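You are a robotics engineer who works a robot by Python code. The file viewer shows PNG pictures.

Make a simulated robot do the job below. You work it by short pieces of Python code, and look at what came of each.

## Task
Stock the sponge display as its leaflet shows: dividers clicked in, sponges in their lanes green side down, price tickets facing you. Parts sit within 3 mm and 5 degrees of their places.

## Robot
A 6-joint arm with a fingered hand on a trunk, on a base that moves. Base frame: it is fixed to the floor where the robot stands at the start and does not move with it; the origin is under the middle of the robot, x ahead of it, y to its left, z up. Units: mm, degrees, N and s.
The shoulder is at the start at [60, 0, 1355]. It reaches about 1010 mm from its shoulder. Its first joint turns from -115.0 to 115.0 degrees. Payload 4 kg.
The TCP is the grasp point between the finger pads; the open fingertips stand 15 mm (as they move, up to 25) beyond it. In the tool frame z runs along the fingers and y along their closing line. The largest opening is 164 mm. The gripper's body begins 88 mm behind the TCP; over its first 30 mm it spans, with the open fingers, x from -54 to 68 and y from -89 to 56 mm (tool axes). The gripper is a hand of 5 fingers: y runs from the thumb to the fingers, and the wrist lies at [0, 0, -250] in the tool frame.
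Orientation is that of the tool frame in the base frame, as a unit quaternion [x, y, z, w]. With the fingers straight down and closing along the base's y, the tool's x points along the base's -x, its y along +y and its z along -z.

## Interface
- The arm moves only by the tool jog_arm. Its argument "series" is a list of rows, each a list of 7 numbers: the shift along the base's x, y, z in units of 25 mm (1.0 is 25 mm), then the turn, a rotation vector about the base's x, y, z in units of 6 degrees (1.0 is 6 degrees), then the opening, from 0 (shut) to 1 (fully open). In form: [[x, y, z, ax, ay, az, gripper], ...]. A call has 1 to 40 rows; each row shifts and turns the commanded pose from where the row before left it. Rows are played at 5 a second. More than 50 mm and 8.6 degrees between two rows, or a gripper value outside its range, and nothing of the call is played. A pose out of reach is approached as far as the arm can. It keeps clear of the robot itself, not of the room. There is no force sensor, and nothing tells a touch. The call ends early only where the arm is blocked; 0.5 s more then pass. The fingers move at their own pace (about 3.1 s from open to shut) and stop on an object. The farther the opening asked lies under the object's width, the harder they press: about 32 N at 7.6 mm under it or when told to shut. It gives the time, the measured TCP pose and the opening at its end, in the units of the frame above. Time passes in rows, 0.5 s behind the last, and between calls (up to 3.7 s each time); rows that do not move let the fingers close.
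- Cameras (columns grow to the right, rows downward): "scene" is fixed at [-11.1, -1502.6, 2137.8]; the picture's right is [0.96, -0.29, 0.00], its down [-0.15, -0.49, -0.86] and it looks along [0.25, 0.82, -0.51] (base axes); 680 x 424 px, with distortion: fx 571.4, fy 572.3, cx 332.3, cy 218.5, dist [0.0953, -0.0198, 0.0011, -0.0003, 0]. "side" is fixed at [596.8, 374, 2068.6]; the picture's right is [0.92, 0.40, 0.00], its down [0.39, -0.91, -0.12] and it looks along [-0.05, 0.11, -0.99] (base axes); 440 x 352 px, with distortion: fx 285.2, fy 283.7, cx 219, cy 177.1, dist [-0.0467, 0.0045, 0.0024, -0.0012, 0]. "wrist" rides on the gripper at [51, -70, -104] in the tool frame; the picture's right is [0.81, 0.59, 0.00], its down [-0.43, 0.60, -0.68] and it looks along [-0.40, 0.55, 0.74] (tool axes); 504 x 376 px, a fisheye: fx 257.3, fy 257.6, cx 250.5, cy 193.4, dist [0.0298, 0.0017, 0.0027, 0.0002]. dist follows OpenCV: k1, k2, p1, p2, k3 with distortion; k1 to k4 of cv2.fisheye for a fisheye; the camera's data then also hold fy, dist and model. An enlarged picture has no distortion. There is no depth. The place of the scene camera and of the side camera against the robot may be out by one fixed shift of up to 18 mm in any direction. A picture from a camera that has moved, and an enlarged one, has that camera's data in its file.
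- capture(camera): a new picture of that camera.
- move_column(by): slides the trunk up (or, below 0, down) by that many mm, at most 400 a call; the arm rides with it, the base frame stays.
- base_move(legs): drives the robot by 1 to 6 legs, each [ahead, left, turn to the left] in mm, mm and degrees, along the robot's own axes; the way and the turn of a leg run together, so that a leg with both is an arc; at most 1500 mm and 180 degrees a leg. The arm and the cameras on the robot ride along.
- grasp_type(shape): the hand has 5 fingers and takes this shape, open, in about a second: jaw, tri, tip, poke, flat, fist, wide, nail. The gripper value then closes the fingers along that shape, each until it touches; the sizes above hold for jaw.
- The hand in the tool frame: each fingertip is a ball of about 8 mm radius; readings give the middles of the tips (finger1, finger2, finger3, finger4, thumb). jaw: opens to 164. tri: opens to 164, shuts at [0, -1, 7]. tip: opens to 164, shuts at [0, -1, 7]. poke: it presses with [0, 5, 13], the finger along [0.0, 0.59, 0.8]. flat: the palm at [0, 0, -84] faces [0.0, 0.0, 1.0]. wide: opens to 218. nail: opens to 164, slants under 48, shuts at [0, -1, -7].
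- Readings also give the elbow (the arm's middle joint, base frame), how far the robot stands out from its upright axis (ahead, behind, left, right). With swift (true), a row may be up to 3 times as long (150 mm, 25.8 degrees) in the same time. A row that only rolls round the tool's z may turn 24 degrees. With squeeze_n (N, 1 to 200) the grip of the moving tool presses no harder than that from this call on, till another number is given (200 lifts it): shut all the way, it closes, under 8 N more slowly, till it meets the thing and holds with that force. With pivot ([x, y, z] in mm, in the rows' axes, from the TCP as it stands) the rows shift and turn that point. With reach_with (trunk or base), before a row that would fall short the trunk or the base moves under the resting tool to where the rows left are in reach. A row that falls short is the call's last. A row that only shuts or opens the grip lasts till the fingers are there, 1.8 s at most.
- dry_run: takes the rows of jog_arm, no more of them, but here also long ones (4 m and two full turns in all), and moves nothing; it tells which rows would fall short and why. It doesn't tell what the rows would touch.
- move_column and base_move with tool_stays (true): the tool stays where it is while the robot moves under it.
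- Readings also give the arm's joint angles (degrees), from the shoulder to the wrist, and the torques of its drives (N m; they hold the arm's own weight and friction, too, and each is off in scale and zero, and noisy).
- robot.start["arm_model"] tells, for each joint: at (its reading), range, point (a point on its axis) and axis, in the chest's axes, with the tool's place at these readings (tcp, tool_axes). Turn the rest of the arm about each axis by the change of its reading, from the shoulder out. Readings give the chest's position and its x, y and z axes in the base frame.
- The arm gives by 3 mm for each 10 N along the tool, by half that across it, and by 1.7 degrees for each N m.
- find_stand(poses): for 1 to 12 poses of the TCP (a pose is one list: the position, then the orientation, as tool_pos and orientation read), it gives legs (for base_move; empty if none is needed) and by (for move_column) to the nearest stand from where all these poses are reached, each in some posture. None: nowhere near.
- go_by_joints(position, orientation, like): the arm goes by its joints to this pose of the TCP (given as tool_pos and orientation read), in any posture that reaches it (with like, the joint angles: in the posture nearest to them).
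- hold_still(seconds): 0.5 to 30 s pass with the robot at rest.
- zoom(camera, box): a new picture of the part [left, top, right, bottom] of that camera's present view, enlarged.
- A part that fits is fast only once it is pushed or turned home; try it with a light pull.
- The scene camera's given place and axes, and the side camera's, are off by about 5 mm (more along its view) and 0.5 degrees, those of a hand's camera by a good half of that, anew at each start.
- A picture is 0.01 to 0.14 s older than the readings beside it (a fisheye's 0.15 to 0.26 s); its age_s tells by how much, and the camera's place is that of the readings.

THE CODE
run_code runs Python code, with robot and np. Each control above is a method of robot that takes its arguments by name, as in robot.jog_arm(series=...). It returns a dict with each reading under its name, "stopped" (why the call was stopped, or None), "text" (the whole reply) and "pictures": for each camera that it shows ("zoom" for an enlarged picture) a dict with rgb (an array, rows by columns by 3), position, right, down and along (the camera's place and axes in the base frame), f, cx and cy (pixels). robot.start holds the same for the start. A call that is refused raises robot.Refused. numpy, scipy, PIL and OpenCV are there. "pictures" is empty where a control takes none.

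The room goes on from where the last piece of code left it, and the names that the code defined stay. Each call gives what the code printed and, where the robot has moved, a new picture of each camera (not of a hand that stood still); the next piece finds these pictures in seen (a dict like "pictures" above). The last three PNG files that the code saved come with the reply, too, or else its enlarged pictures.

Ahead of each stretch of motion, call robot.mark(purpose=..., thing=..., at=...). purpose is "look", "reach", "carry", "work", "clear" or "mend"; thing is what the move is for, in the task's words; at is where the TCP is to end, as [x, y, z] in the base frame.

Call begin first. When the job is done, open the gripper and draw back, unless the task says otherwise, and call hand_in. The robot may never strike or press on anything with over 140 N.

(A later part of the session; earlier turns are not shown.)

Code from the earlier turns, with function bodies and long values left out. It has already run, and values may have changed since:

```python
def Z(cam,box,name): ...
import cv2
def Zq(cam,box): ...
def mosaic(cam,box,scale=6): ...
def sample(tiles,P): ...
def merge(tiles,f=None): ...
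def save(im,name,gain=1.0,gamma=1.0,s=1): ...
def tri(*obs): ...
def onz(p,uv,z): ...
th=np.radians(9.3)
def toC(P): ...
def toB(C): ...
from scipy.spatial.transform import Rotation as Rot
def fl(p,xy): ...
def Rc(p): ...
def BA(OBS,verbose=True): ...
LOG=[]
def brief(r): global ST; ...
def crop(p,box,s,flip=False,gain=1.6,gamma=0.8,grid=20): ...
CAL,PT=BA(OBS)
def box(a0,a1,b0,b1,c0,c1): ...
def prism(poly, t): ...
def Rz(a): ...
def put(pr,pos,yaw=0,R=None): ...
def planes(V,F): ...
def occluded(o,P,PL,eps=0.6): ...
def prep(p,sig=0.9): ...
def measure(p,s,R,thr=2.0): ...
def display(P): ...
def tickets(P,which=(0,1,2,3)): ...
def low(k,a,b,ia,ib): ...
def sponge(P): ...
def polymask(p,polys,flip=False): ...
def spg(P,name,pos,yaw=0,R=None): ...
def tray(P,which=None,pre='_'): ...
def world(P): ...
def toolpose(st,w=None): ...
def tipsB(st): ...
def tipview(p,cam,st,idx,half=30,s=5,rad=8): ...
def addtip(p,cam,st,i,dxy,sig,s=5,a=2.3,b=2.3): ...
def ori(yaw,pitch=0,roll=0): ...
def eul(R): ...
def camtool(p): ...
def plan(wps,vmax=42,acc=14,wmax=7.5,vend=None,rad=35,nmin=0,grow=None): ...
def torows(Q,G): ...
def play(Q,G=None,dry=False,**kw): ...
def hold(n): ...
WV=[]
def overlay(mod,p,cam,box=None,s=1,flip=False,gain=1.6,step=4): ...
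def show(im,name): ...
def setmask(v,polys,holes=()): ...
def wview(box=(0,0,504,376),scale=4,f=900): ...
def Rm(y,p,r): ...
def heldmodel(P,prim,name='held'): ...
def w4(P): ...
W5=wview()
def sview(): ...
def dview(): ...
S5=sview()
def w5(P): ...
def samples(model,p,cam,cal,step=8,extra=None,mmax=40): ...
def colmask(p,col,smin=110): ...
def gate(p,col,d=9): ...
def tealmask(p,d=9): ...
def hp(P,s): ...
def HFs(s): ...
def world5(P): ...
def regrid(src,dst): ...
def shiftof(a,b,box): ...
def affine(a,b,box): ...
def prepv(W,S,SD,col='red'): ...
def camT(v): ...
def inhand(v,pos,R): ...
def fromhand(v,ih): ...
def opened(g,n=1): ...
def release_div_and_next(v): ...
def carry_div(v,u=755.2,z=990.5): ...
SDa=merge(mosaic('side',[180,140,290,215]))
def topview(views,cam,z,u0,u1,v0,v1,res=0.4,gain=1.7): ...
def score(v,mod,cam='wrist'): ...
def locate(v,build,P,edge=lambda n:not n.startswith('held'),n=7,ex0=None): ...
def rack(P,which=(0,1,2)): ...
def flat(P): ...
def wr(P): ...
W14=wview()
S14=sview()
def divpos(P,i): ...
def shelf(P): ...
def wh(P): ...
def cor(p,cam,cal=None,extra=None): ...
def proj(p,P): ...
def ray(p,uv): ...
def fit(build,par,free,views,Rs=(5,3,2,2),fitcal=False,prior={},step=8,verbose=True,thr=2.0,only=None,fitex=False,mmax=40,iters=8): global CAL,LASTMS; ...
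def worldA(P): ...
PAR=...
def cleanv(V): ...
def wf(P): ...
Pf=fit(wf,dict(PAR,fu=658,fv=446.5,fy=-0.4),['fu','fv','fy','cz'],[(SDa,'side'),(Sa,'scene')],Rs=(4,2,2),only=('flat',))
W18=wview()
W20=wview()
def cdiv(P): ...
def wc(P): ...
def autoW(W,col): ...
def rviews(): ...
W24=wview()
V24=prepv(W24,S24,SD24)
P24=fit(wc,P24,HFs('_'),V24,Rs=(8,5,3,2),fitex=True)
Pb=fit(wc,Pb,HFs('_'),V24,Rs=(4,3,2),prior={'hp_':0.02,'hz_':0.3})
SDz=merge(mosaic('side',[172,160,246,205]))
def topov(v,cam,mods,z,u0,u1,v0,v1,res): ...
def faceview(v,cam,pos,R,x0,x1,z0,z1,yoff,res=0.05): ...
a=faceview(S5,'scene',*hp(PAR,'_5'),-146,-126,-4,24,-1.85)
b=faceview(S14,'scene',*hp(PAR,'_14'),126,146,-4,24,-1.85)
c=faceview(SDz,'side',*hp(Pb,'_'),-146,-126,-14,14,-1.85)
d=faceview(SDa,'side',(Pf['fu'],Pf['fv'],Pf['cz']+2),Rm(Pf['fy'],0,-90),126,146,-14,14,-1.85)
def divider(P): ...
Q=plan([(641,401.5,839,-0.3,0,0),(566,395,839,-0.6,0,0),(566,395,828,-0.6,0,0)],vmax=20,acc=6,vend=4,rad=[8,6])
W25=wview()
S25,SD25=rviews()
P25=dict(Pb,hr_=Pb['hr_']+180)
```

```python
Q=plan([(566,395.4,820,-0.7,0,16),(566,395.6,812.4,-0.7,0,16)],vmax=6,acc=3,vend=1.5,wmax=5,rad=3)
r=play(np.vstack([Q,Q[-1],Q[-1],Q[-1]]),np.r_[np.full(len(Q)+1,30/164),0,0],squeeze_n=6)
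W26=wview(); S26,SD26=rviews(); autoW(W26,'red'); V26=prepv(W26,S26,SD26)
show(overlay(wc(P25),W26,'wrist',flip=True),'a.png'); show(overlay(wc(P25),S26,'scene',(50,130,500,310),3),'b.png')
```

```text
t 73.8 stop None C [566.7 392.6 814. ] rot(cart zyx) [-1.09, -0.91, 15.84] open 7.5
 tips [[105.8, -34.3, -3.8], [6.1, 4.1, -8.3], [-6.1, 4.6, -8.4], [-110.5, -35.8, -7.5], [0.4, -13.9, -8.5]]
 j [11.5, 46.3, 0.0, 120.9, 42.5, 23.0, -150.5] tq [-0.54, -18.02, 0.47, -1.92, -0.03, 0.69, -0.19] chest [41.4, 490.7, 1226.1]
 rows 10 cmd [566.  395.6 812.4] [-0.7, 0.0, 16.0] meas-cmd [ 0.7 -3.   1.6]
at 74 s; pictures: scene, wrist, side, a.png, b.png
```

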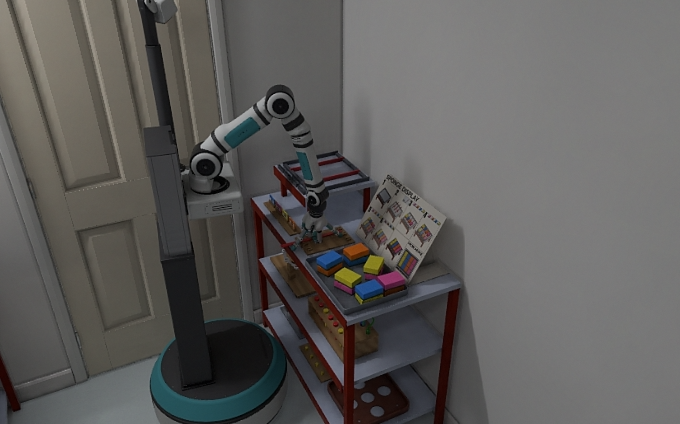

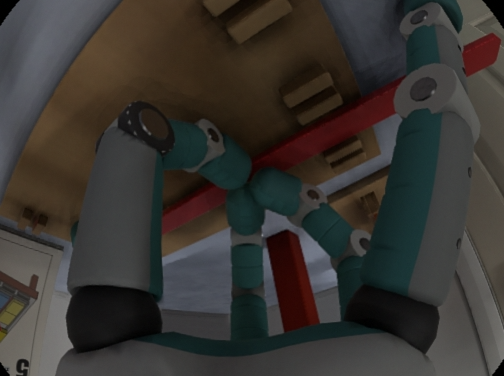

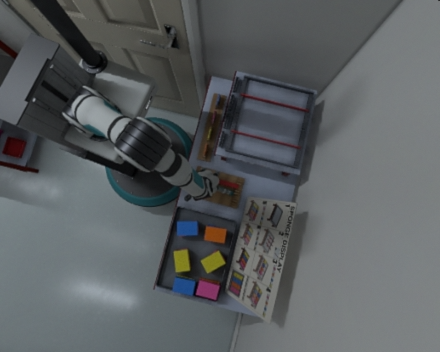

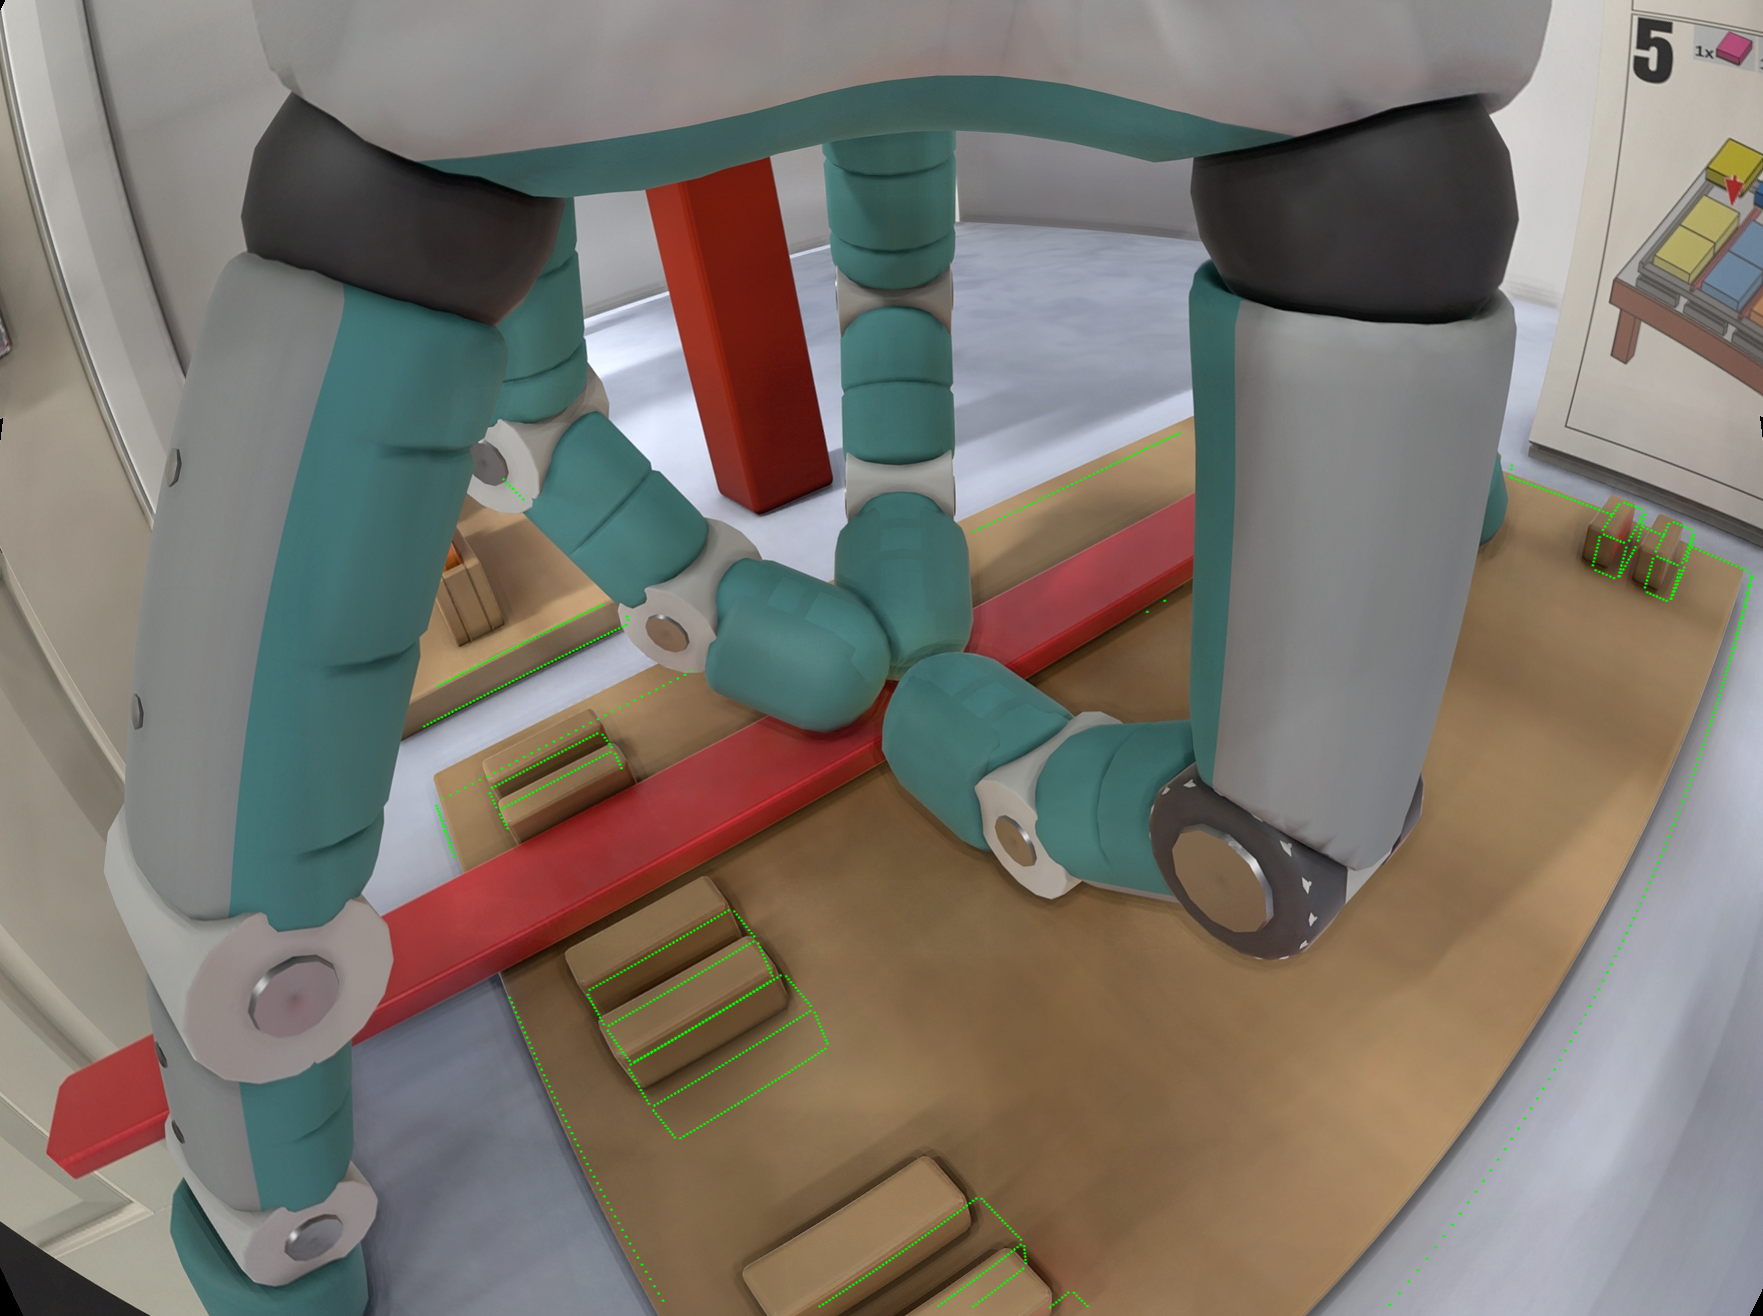

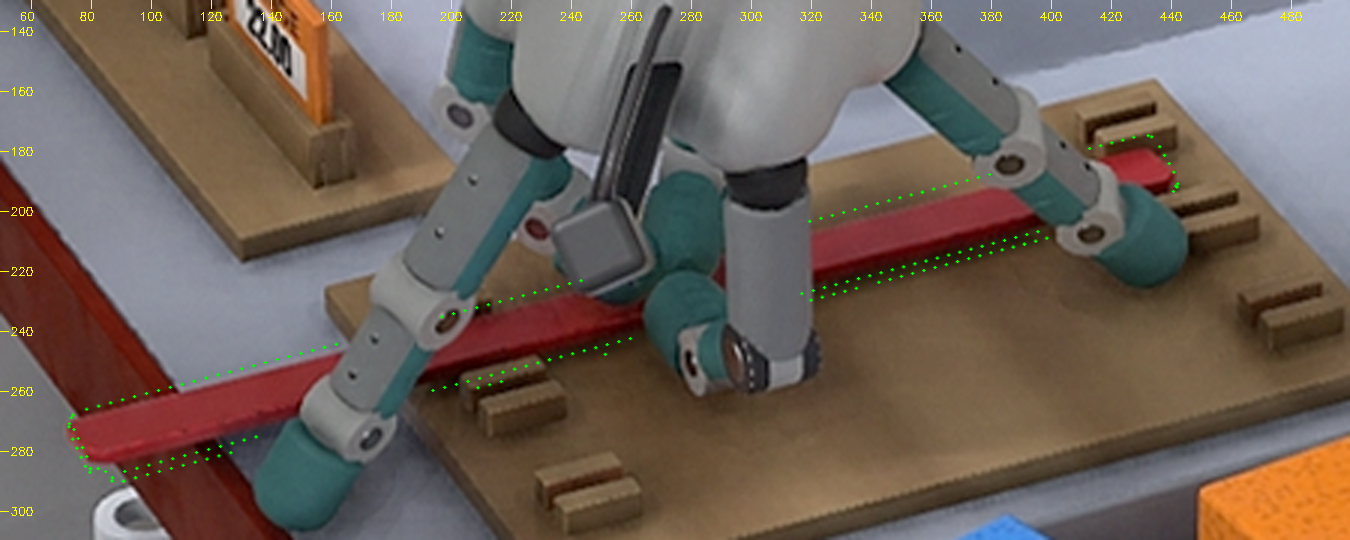

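```python
S26,SD26=rviews(); W26=wview()
show(crop(S26,(0,0,S26['rgb'].shape[1],S26['rgb'].shape[0]),1,False,1.6),'a.png')
show(crop(SD26,(0,0,SD26['rgb'].shape[1],SD26['rgb'].shape[0]),1,False,1.6),'b.png')
show(crop(W26,(0,0,W26['rgb'].shape[1],W26['rgb'].shape[0]),1,True,1.6),'c.png')
print(S26['rgb'].shape,SD26['rgb'].shape,W26['rgb'].shape)
```

```text
(build, par, free, views, Rs=(5, 3, 2, 2), fitcal=False, prior={}, step=8, verbose=True, thr=2.0, only=None, fitex=False, mmax=40, iters=8)
(p, box, s, flip=False, gain=1.6, gamma=0.8, grid=20)
(424, 681, 3) (371, 481, 3) (1316, 1763, 3)
at 74 s; pictures: a.png, b.png, c.png
```

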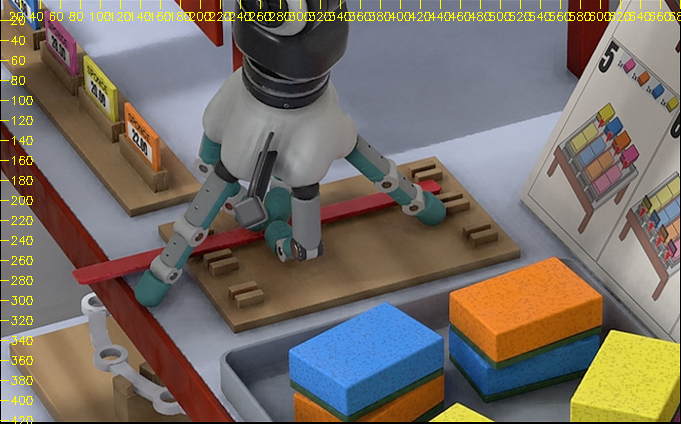

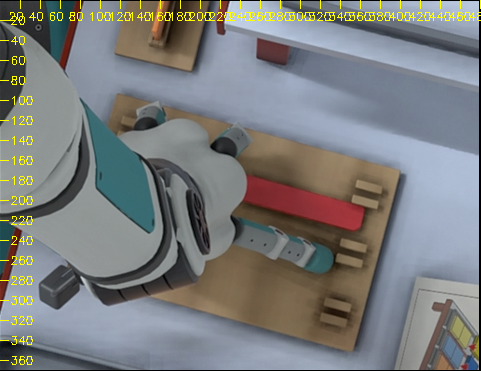

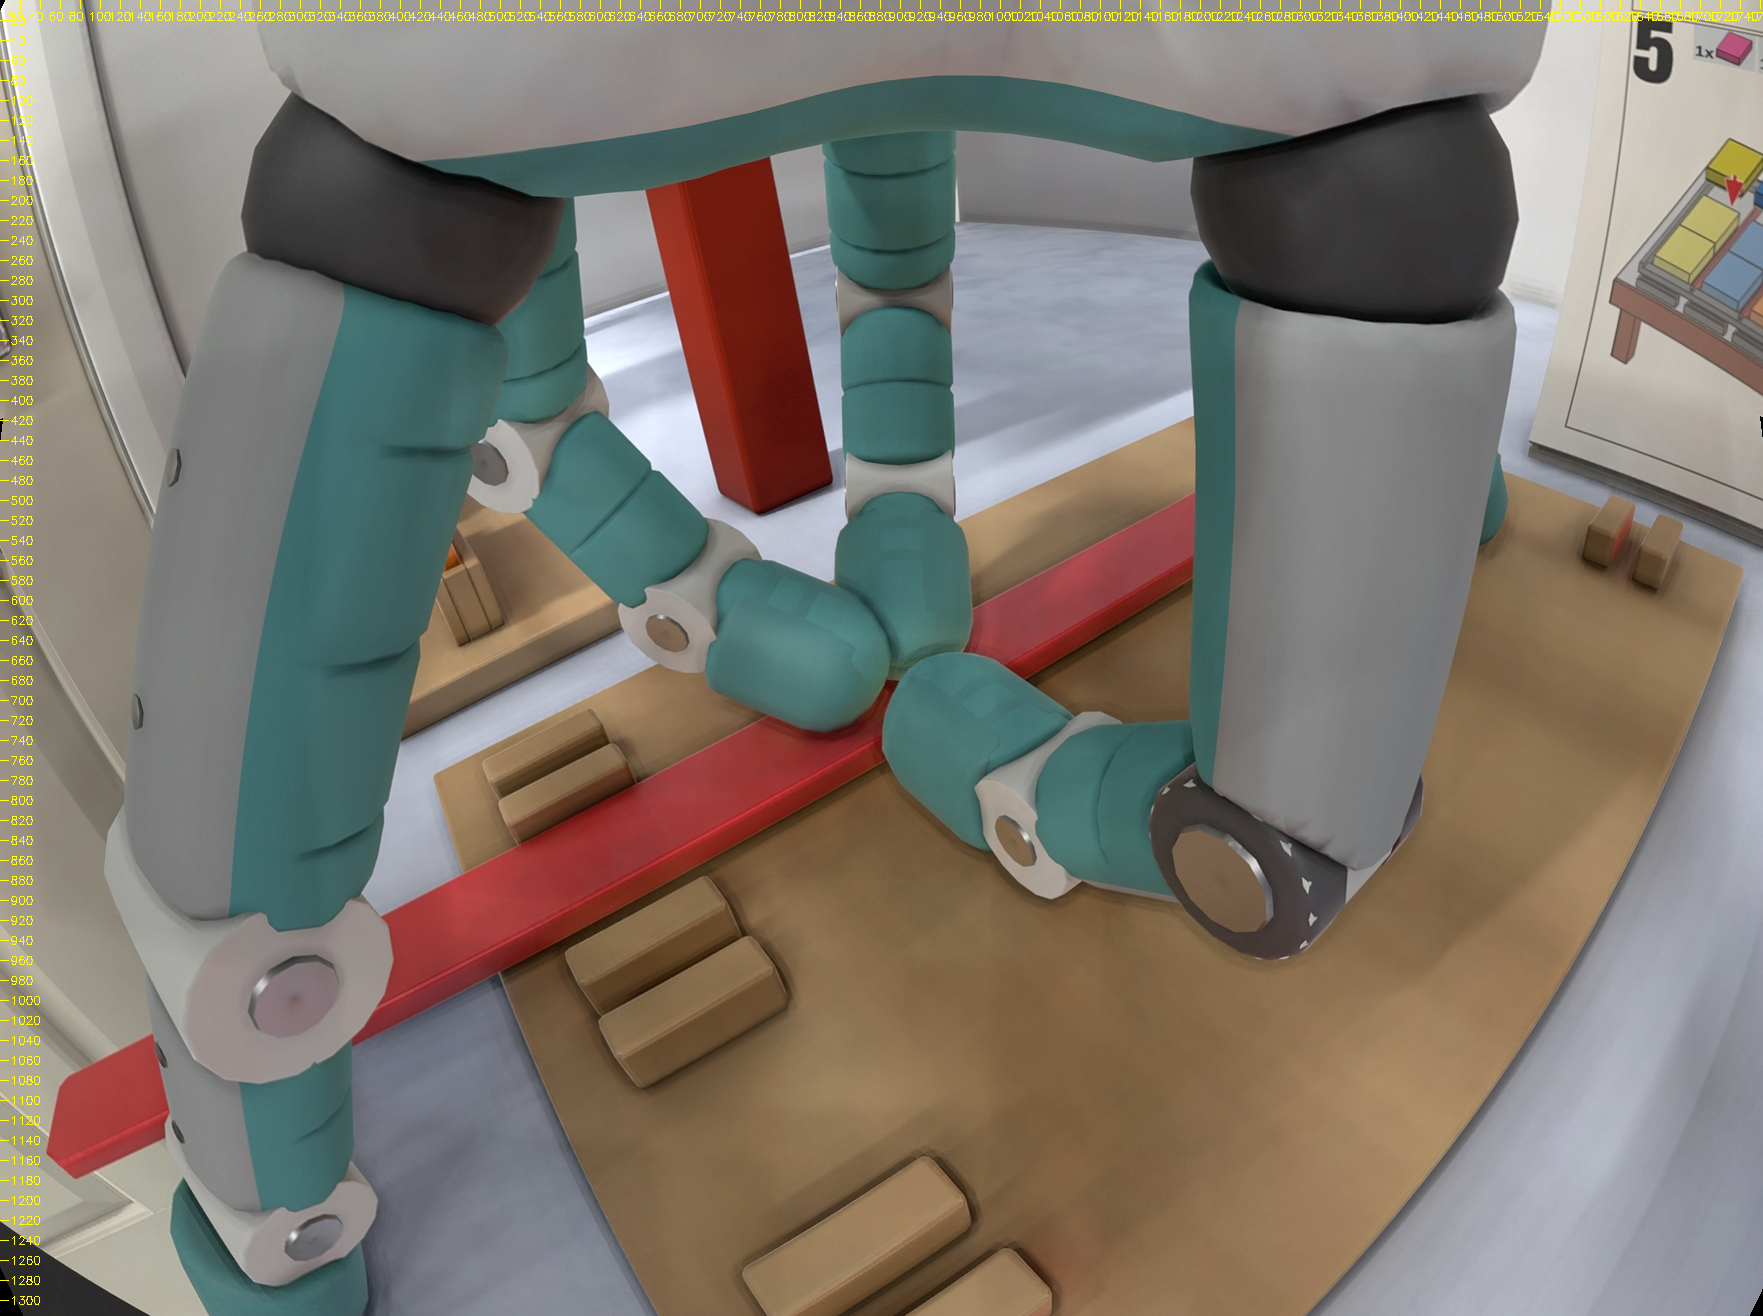

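```python
print(ST['fingertips'], toC(tipsB(ST)) if False else [toC(x) for x in tipsB(ST)])
print([ (k,type(v)) for k,v in V26[0][0].items() if k not in('rgb',)])
```

```text
[[105.8, -34.3, -3.8], [6.1, 4.1, -8.3], [-6.1, 4.6, -8.4], [-110.5, -35.8, -7.5], [0.4, -13.9, -8.5]] [array([460.4, 360.6, 806.6]), array([560.5, 394.4, 823. ]), array([572.7, 394.6, 823.4]), array([676.5, 354. , 813.2]), array([565.9, 376.9, 818.4])]
[('position', <class 'numpy.ndarray'>), ('right', <class 'numpy.ndarray'>), ('down', <class 'numpy.ndarray'>), ('along', <class 'numpy.ndarray'>), ('f', <class 'int'>), ('cx', <class 'numpy.float64'>), ('cy', <class 'numpy.float64'>), ('eq', <class 'bool'>), ('rs', <class 'float'>), ('st', <class 'dict'>), ('cmd', <class 'dict'>), ('exs', <class 'list'>), ('gate', <class 'numpy.ndarray'>), ('mask', <class 'numpy.ndarray'>), ('hstep', <class 'int'>), ('_R', <class 'numpy.ndarray'>)]
at 74 s; pictures: none, as the robot has not moved
```

```python
V=prepv(W26,S26,SD26,'red'); autoW(W26,'red')
for p in (S26,SD26): p['edge']=lambda n:True
P=dict(PAR); P.update(rv=367.5,hu_=560,hv_=392,hz_=810.6,hy_=-0.3,hp_=0,hr_=-90)
def mk(P):
    m=rack(P,()); pos,R=hp(P,'_'); m['held']=put(cdiv(P),pos,R=R); return m
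print(Rm(0,0,-90)@[0,0,1],Rm(0,0,90)@[0,0,1])
P['hr_']=90
P=fit(mk,P,['ru','rv','ryaw','hu_','hv_','hy_'],V[1:],Rs=(10,6,3,2))
P=fit(mk,P,['ru','rv','ryaw']+HFs('_'),V[1:],Rs=(3,2,2))
locate(W26,mk,P)
P=fit(mk,P,['ru','rv','ryaw']+HFs('_'),V,Rs=(4,3,2,2),fitex=True)
show(overlay(mk(P),S26,'scene',(40,130,560,360),3),'a.png');show(overlay(mk(P),SD26,'side',(80,60,440,371),3),'b.png');show(overlay(mk(P),W26,'wrist',None,1,True),'c.png')
```

```text
[0. 1. 0.] [ 0. -1.  0.]
cost 91.6 n [454, 327] med px [0.65, 0.35]
ru=609.72(0.10), rv=369.45(0.10), ryaw=-1.50(0.07), hu_=562.23(0.34), hv_=396.61(0.19), hy_=-1.25(0.11)
cost 77.2 n [457, 324] med px [0.56, 0.27]
ru=609.72(0.10), rv=369.47(0.10), ryaw=-1.51(0.07), hu_=562.08(0.36), hv_=396.29(0.44), hz_=811.11(0.35), hy_=-1.04(0.26), hp_=0.22(0.19), hr_=93.76(0.93)
locate [225, 221, 221, 207, 206, 124, 116] [1.09, -0.31, 2.2, -0.05, -0.06, -0.0]
cost 152.7 n [583, 444, 310] med px [0.73, 0.57, 0.29]
ru=609.73(0.10), rv=369.55(0.09), ryaw=-1.49(0.05), hu_=562.09(0.29), hv_=396.15(0.21), hz_=810.94(0.18), hy_=-0.98(0.12), hp_=0.28(0.10), hr_=94.29(0.32)
ex [array([ 0.99, -0.02,  2.1 ,  0.01,  0.  ,  0.02])]
at 74 s; pictures: a.png, b.png, c.png
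```

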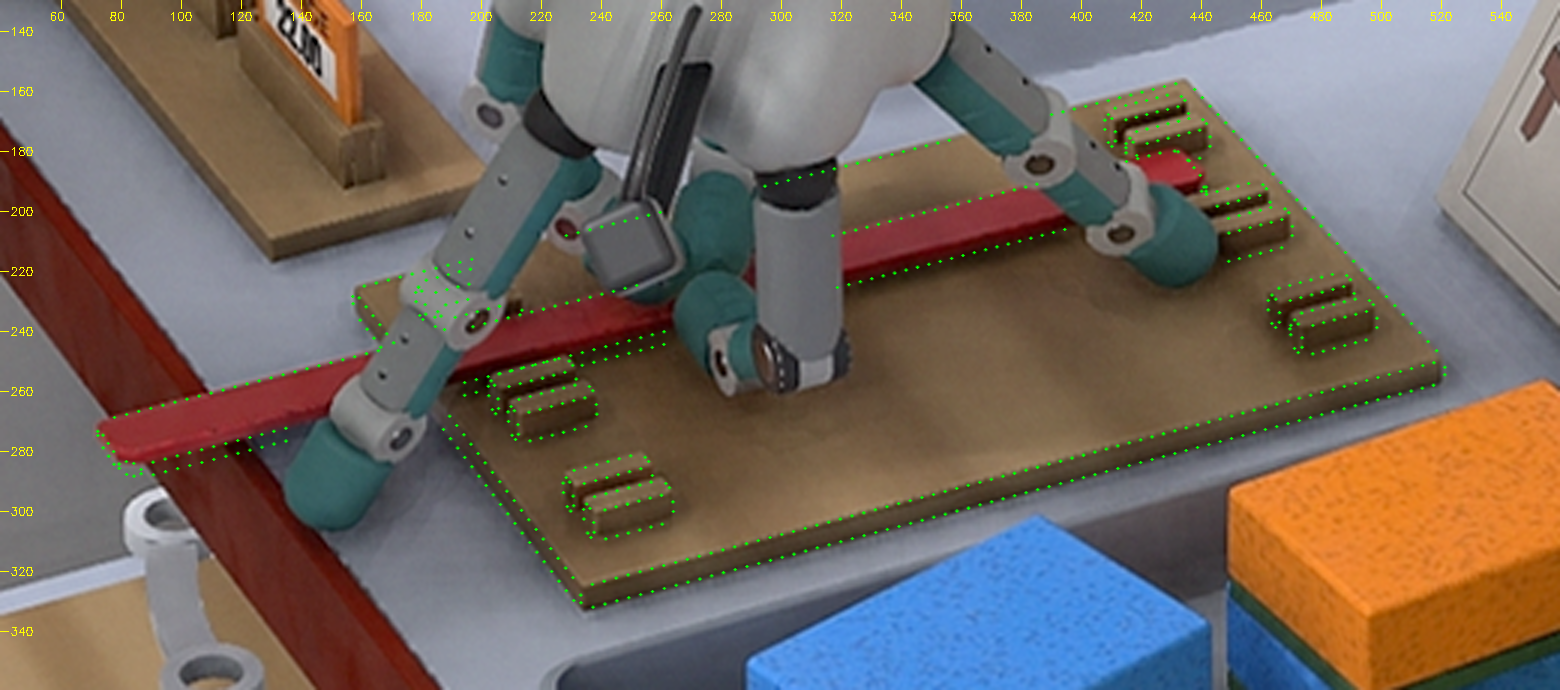

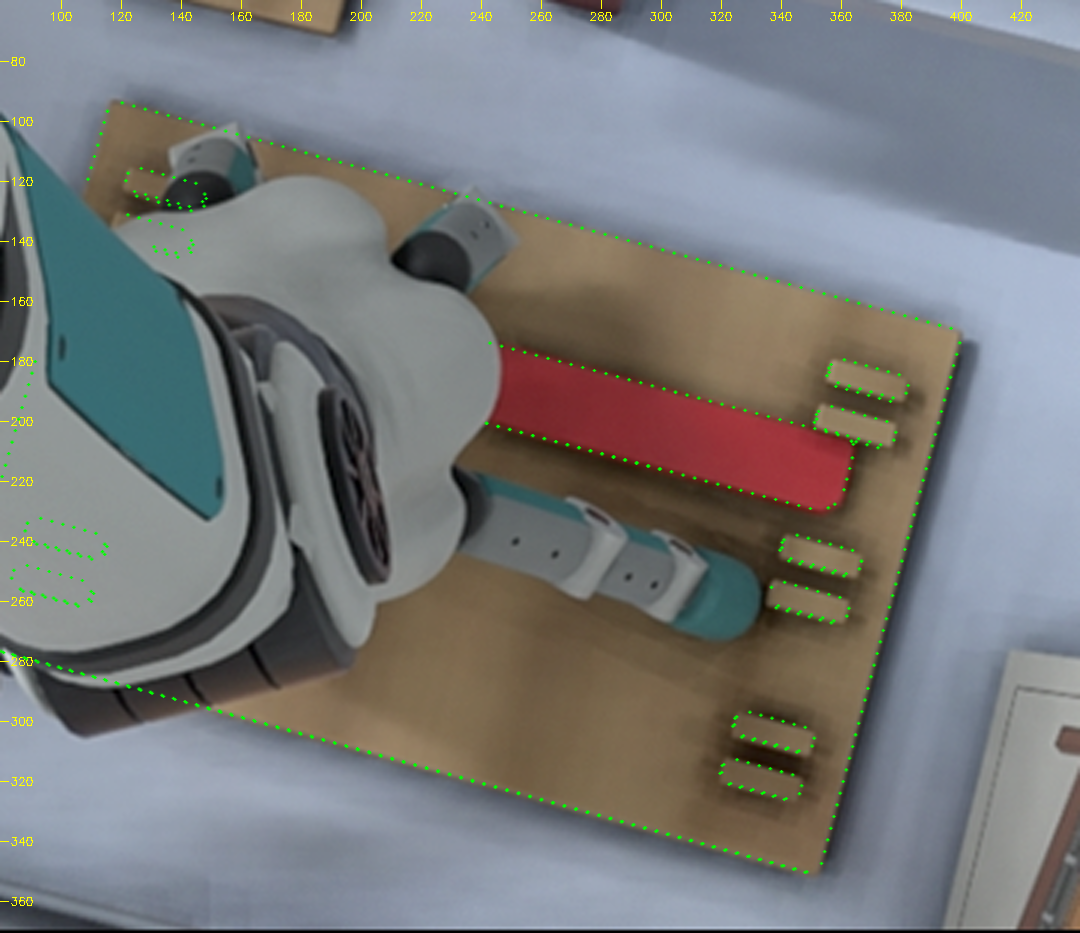

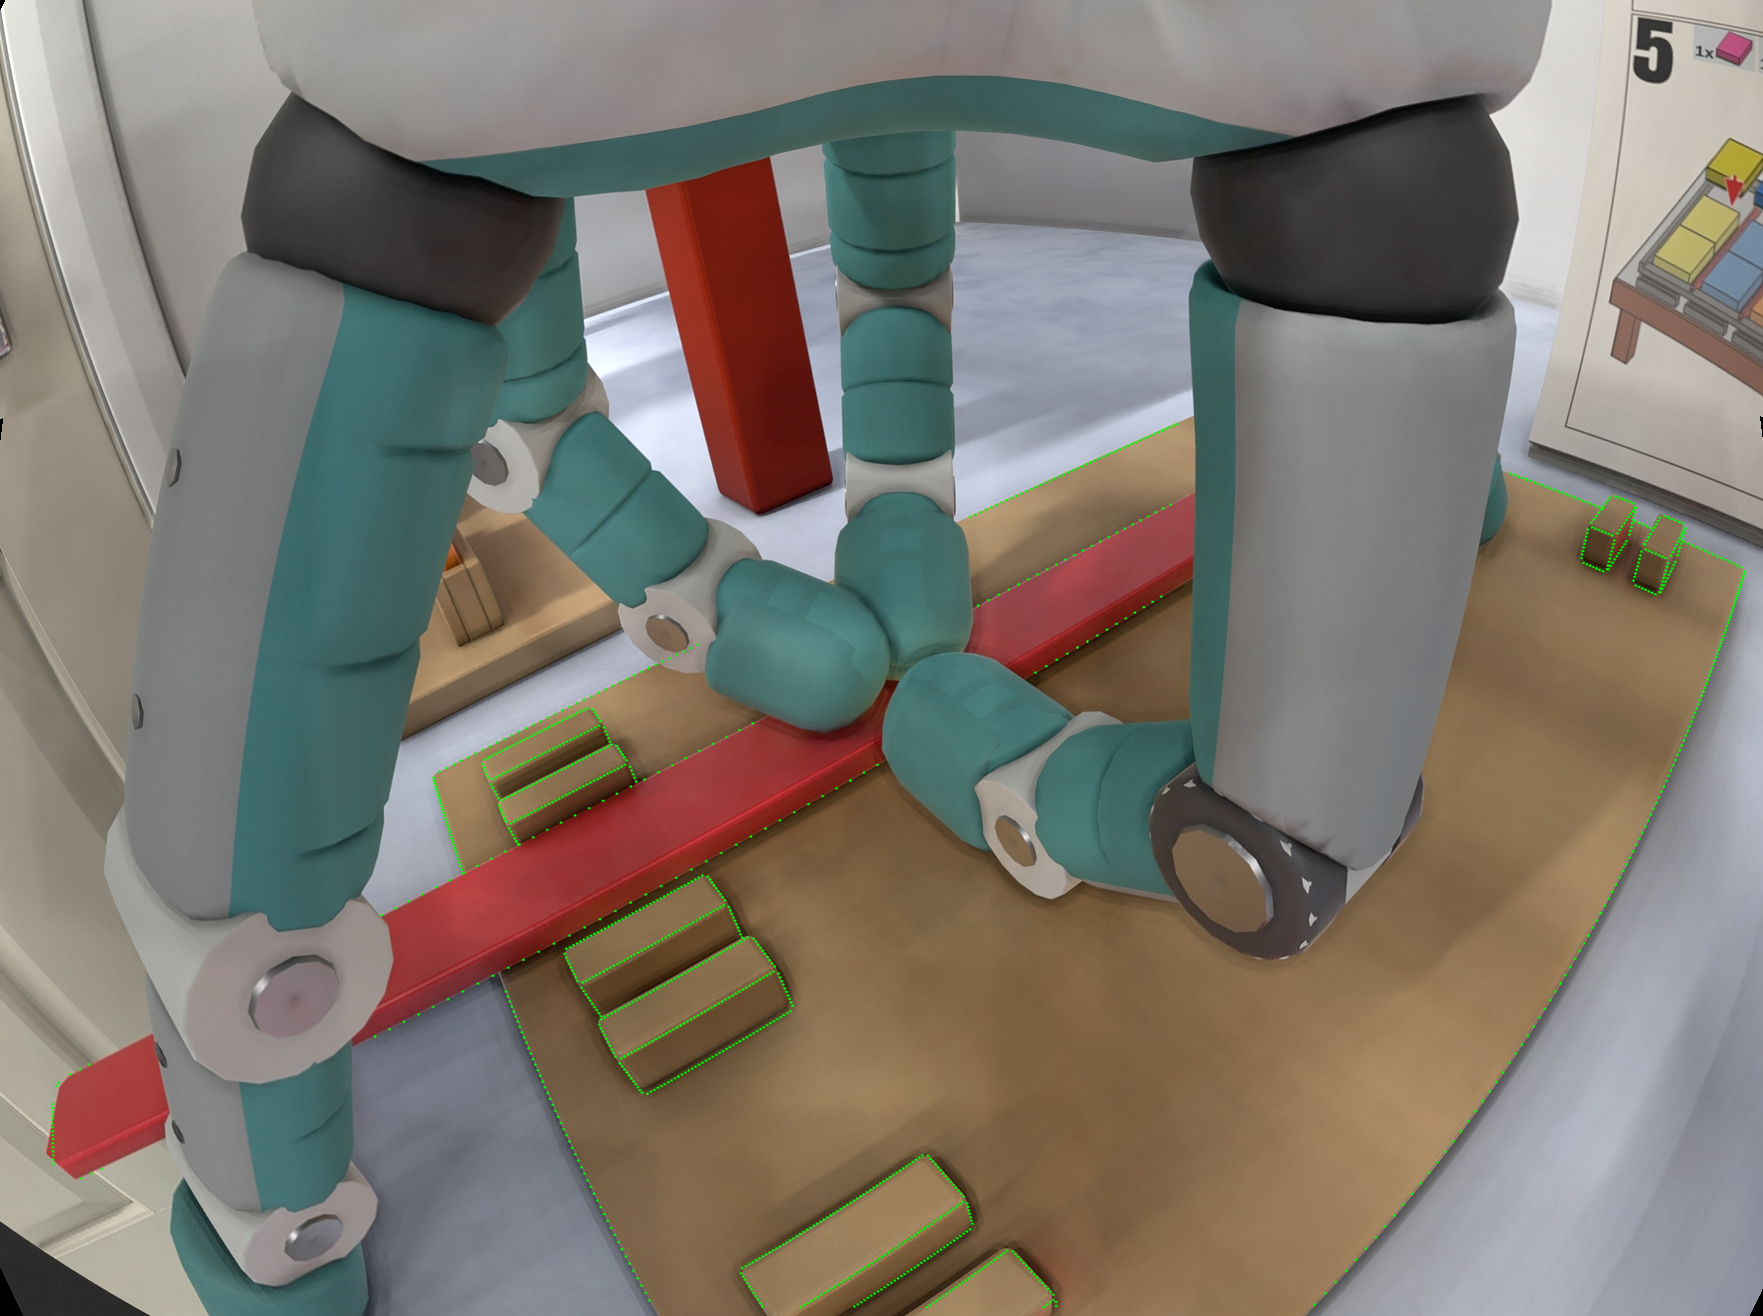

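```python
PAR.update({k:P[k] for k in('ru','rv','ryaw')}); P26=dict(P)
for i,r in enumerate(LOG):
    q=Rot.from_quat(r['orientation']); e=(Rot.from_euler('z',-th)*q*Rot.from_quat([0,1,0,0]).inv())
    if i>=len(LOG)-16: print(i,r['clock'],np.round(toC(r['tool_pos']),1),np.round(e.as_euler('ZYX',degrees=True),1),'op',r['opening'],r['fingertips'][1],r['fingertips'][2],r['fingertips'][4])
print(len(WV))
print([ (i,v['st']['clock']) for i,v in enumerate(WV)])
print(robot.start['text'][:3000])
```

```text
12 38.7 [609.6 408.5 845.3] [-0.7  0.   0. ] op 0.0 [7.2, 8.2, 8.1] [-4.6, 8.0, 7.7] [0.1, -6.4, 6.6]
13 43.6 [754.8 737.5 992.8] [-0.8 -0.7  2.9] op 0.0 [7.2, 8.2, 8.1] [-4.6, 8.0, 7.7] [0.4, -5.6, 6.4]
14 44.7 [755.4 736.6 988.6] [ 0.4 -1.   4.2] op 0.0 [7.2, 8.2, 8.1] [-4.6, 8.0, 7.7] [0.4, -5.6, 6.4]
15 46.2 [753.6 736.8 976.6] [ 0.4 -1.2  4.2] op 0.0 [7.4, 7.1, 7.3] [-4.6, 8.0, 7.7] [0.4, -5.6, 6.4]
16 47.9 [753.  736.7 976.9] [ 0.5 -0.9  4.2] op 0.0 [5.9, 7.4, 7.1] [-5.9, 8.0, 7.8] [-0.2, -7.0, 6.4]
17 51.8 [ 698.9  469.  1045.3] [-0.   0.1  0.2] op 68.0 [24.3, 34.7, 6.6] [-25.2, 33.9, 6.6] [-0.2, -43.9, 6.9]
18 52.7 [ 698.9  469.2 1045.2] [-0.   0.2  0.1] op 156.2 [51.6, 71.4, 6.8] [-52.1, 71.9, 7.0] [0.4, -89.2, 7.1]
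19 56.4 [736.  441.7 826. ] [-0.2  0.   9.9] op 32.3 [13.6, 19.3, -7.5] [-14.5, 19.0, -8.1] [-0.2, -23.5, -8.2]
20 58.5 [735.9 447.  806.6] [-0.6 -0.1  1.5] op 32.2 [13.6, 19.3, -7.5] [-14.5, 19.0, -8.1] [-0.2, -23.5, -8.2]
21 59.8 [735.7 447.7 800.2] [-0.4  0.7  0.1] op 32.2 [13.6, 19.3, -7.5] [-14.5, 19.0, -8.1] [-0.2, -23.5, -8.2]
22 61.3 [734.8 447.9 801.1] [-0.5  0.2  0.1] op 19.1 [8.9, 14.2, -7.7] [-9.4, 13.9, -8.5] [0.5, -17.3, -8.4]
23 62.7 [737.6 447.9 812.2] [-0.5  0.2  3. ] op 18.2 [9.4, 14.3, -6.5] [-10.2, 12.5, -8.9] [0.8, -18.2, -8.2]
24 65.9 [640.5 400.6 823.1] [-0.5  1.7  0. ] op 17.8 [9.4, 14.3, -6.5] [-10.2, 12.5, -8.9] [0.8, -18.2, -8.2]
25 67.9 [641.4 400.3 817.3] [-0.4  1.5  0. ] op 28.2 [12.6, 15.9, -7.4] [-13.0, 17.0, -8.1] [0.0, -23.5, -6.7]
26 70.0 [564.3 394.  828. ] [-0.6  0.1  0. ] op 35.9 [14.6, 20.9, -7.0] [-15.3, 21.2, -8.7] [0.4, -26.2, -8.0]
27 73.8 [566.7 392.6 814. ] [-1.1 -0.9 15.8] op 7.5 [6.1, 4.1, -8.3] [-6.1, 4.6, -8.4] [0.4, -13.9, -8.5]
25
[(0, 9.9), (1, 12.7), (2, 16.5), (3, 17.5), (4, 19.1), (5, 19.9), (6, 20.9), (7, 27.0), (8, 31.5), (9, 37.3), (10, 38.7), (11, 43.6), (12, 44.7), (13, 46.2), (14, 47.9), (15, 52.7), (16, 56.4), (17, 58.5), (18, 61.3), (19, 62.7), (20, 65.9), (21, 67.9), (22, 70.0), (23, 73.8), (24, 73.8)]
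clock: 0.0
tool_pos: [499.5, -95.8, 1184.2]
orientation: [0.0, 1.0, -0.001, -0.001]
opening: 164.0
shape: jaw
fingertips: [[84.4, -28.0, 7.0], [53.0, 72.8, 7.7], [-52.7, 72.9, 6.9], [-85.2, -27.4, 6.8], [0.6, -90.0, 6.8]]
joint angles: [12.4, 15.1, 0.0, 118.7, 0.0, 46.2, -102.4]
joint torques: [0.1, -17.23, 0.05, -9.46, 0.07, -0.04, -0.35]
elbow: [186.4, -27.5, 1687.0]
trunk travel left (down, up): [-883.0, 107.0]
robot x, y, heading: [-6.0, -2.0, 0.0]
stands out: [596.0, 308.0, 308.0, 308.0]
chest position: [2.1, 1.0, 1354.3]
chest axes: [[1.0, 0.0, -0.0011], [0.0, 1.0, -0.0005], [0.0011, 0.0005, 1.0]]
at 74 s; pictures: none, as the robot has not moved
```

```python
ims=[crop(WV[i],(560,440,1240,920),1.2,True,1.8,grid=0) for i in (17,18,19,20)]
show(np.vstack([np.hstack(ims[:2]),np.hstack(ims[2:])]),'a.png')
z=robot.zoom(camera='scene',box=[300,225,335,255]); 
show(np.clip(255*(z['pictures']['zoom']['rgb']*1.8/255).clip(0,1)**0.8,0,255).astype(np.uint8),'b.png')
show(crop(W26,(700,540,1200,920),3,True,2.0,grid=0),'c.png')
```

```text
at 74 s; pictures: a.png, b.png, c.png
```

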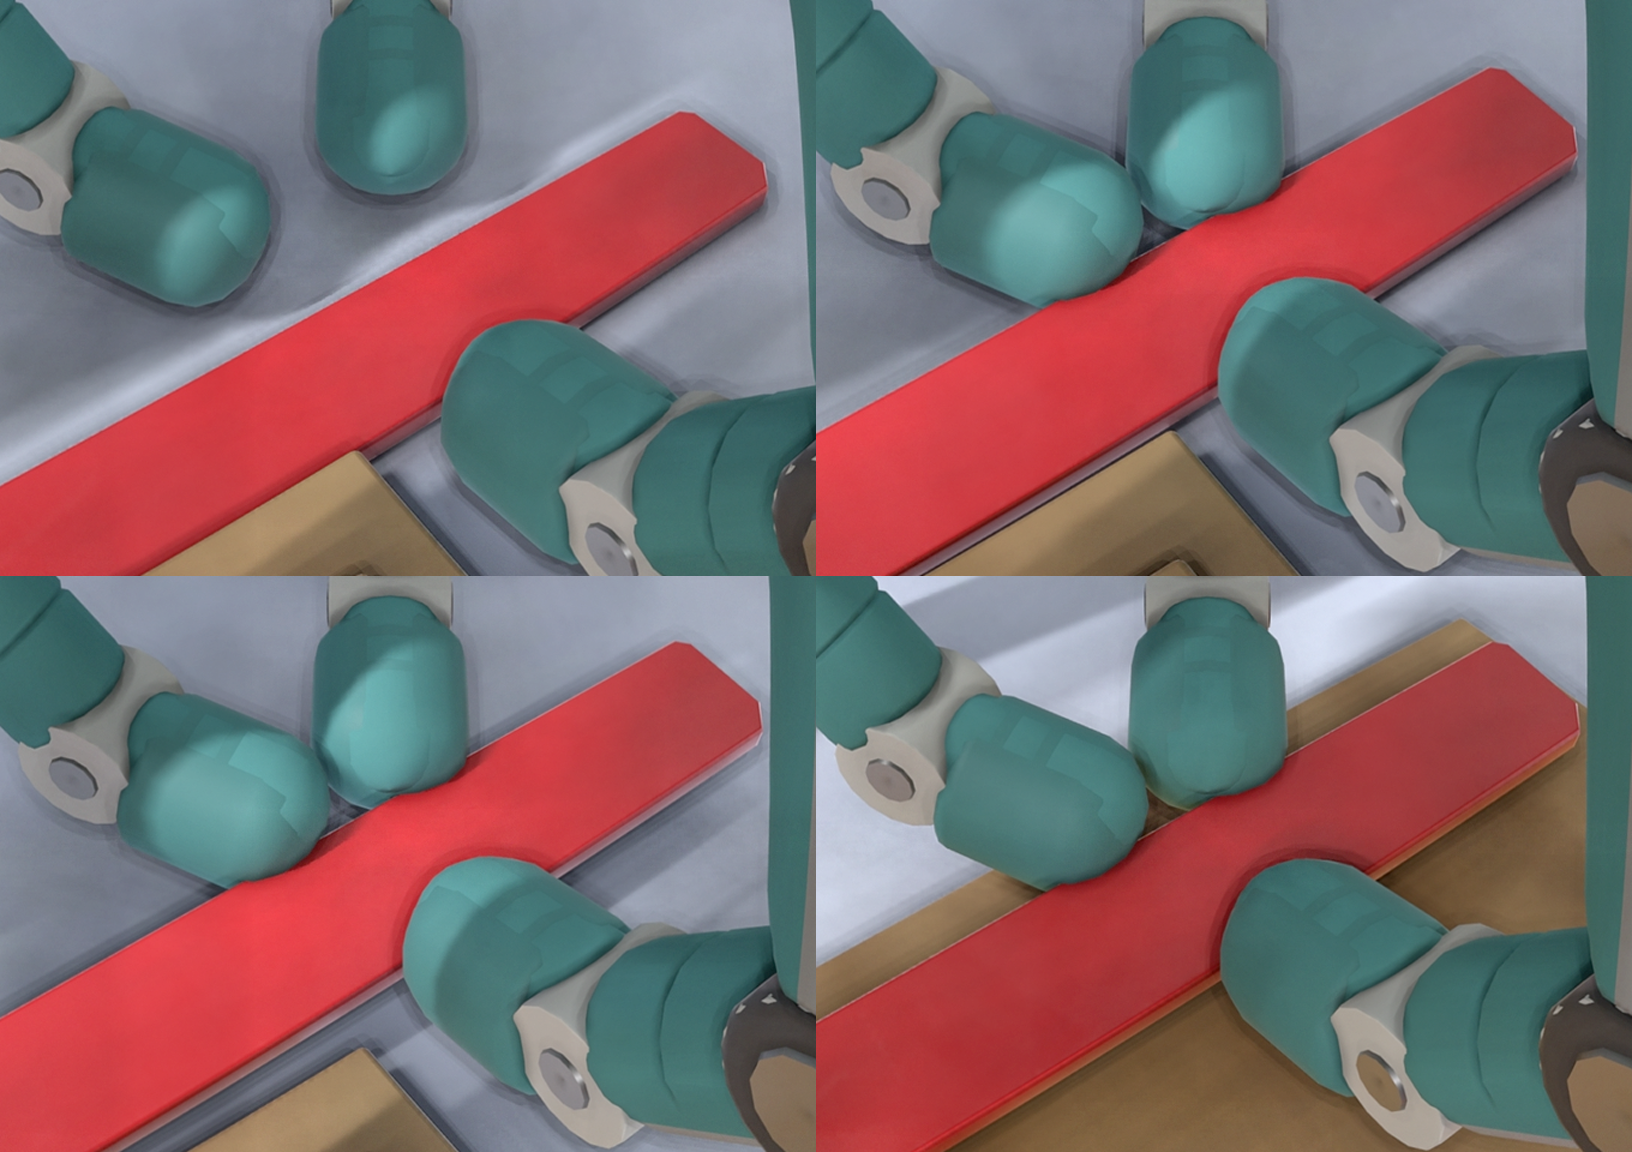

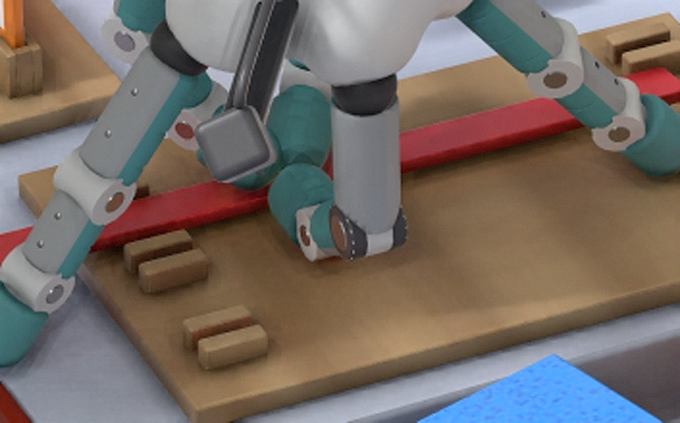

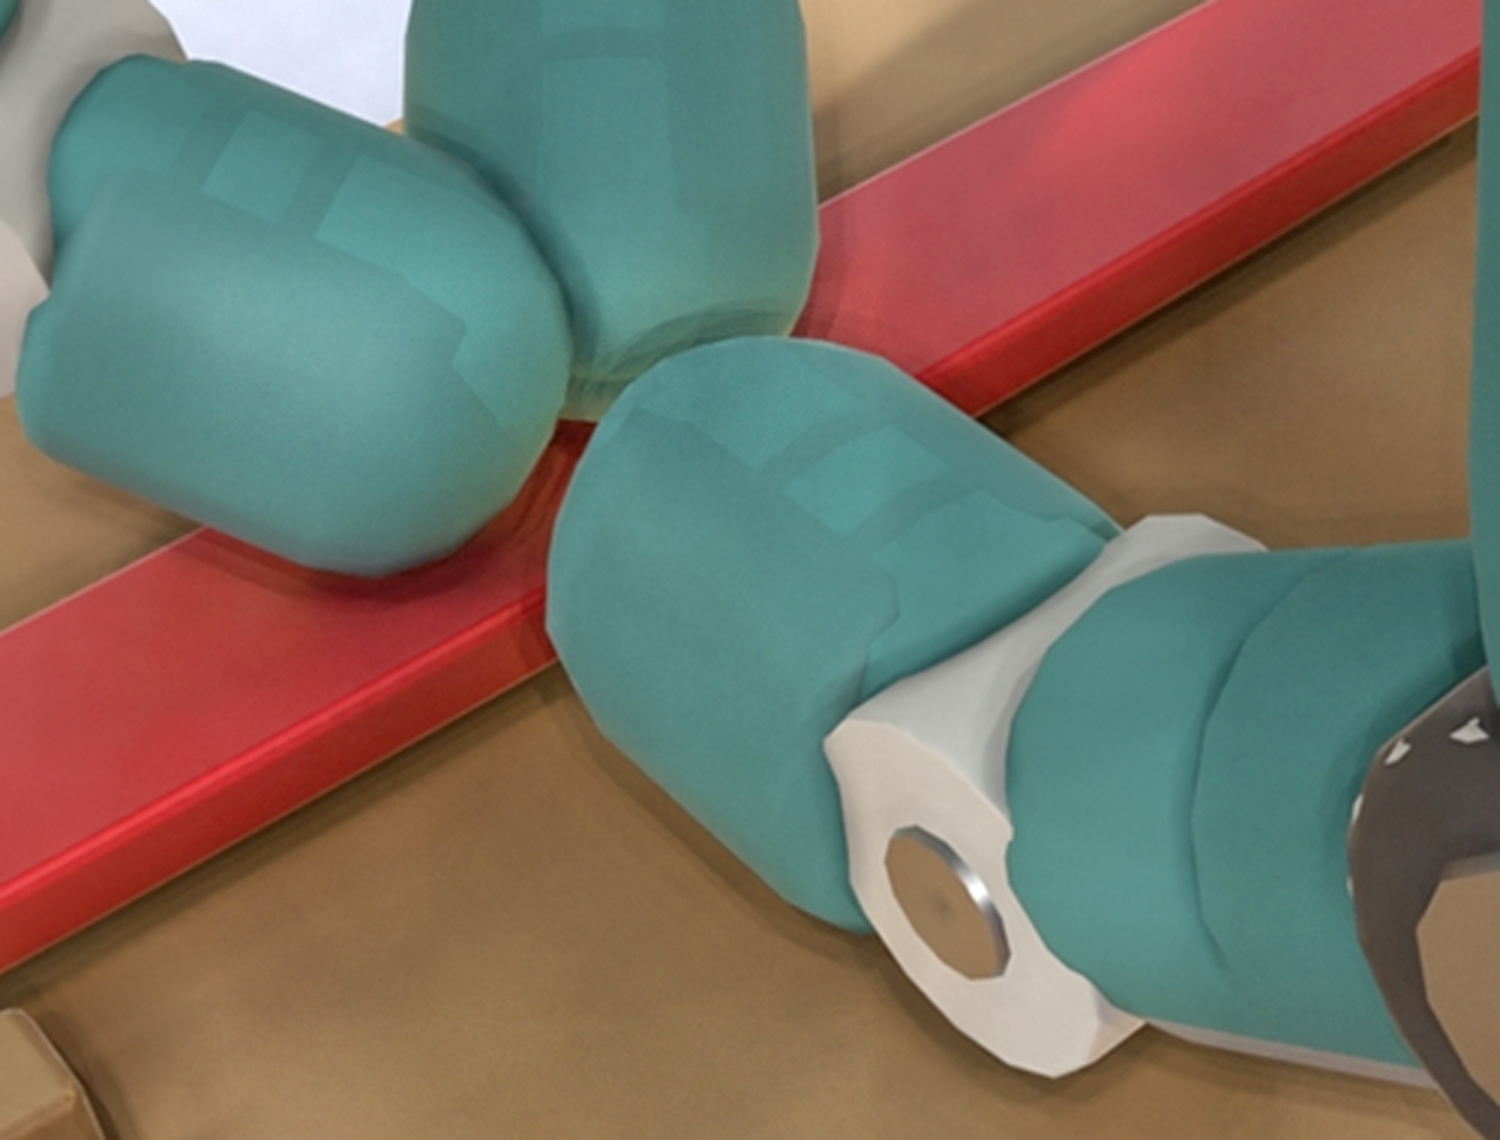

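```python
robot.mark(purpose='mend',thing='dropped divider',at=toB([576.5,398.8,807.5]).tolist())
Q=plan([(567,395,818,-0.7,0,12),(576.5,398.8,818,-1.0,0,2),(576.5,398.8,813,-1.0,0,0)],vmax=8,acc=5,wmax=4,rad=4,nmin=7)
G=np.full(len(Q),35/164); G[0]=0
print(np.round(Q,1))
r=play(Q,G)
W27=wview(); S27,SD27=rviews()
V=prepv(W27,S27,SD27,'red'); autoW(W27,'red')
for p in (S27,SD27): p['edge']=lambda n:True
P=dict(P26); P['hr_']=90; P['hz_']=810.4; P['hp_']=0
P=fit(mk,P,['ru','rv','ryaw','hu_','hv_','hy_'],V[1:],Rs=(6,3,2))
locate(W27,mk,P)
show(overlay(mk(P),S27,'scene',(40,130,560,360),3),'a.png');show(overlay(mk(P),W27,'wrist',(200,300,1763,1200),1,True),'c.png')
print([np.round(toC(x),1) for x in tipsB(ST)])
```

```text
[[566.3 395.4 814.2  -0.7   0.   14.7]
 [567.4 395.3 817.   -0.7   0.   12.1]
 [569.8 396.1 817.9  -0.8   0.    9.1]
 [572.6 397.2 818.   -0.9   0.    6.1]
 [575.3 398.3 817.5  -1.    0.    3.1]
 [576.5 398.8 815.   -1.    0.    0.8]
 [576.5 398.8 813.   -1.    0.    0. ]]
t 75.7 stop None C [575.6 398.  812.3] rot(cart zyx) [-0.92, -0.24, 0.1] open 34.5
 tips [[112.4, -37.0, -10.3], [14.4, 20.4, -6.9], [-15.2, 21.1, -6.7], [-112.3, -36.5, -10.6], [0.5, -24.6, -6.2]]
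 j [1.1, 44.5, 0.0, 122.7, 0.7, 12.6, -99.9] tq [0.11, -21.28, 0.08, -4.43, 0.09, -0.11, -0.39] chest [41.6, 491.2, 1226.1]
 rows 7 cmd [576.5 398.8 813. ] [-1.0, 0.0, 0.0] meas-cmd [-0.9 -0.8 -0.7]
cost 93.0 n [478, 349] med px [0.48, 0.32]
ru=609.56(0.11), rv=369.66(0.09), ryaw=-1.59(0.06), hu_=562.53(0.43), hv_=397.47(0.13), hy_=-1.29(0.08)
locate [178, 177, 177, 176, 175, 170, 86] [0.6, -0.41, 1.22, -0.01, 0.09, 0.13]
[array([462.6, 362.8, 822.1]), array([561.5, 418.6, 819.2]), array([591.1, 418.9, 819.1]), array([687.2, 359.7, 823.3]), array([574.7, 373.4, 818.5])]
at 76 s; pictures: scene, wrist, side, a.png, c.png
```

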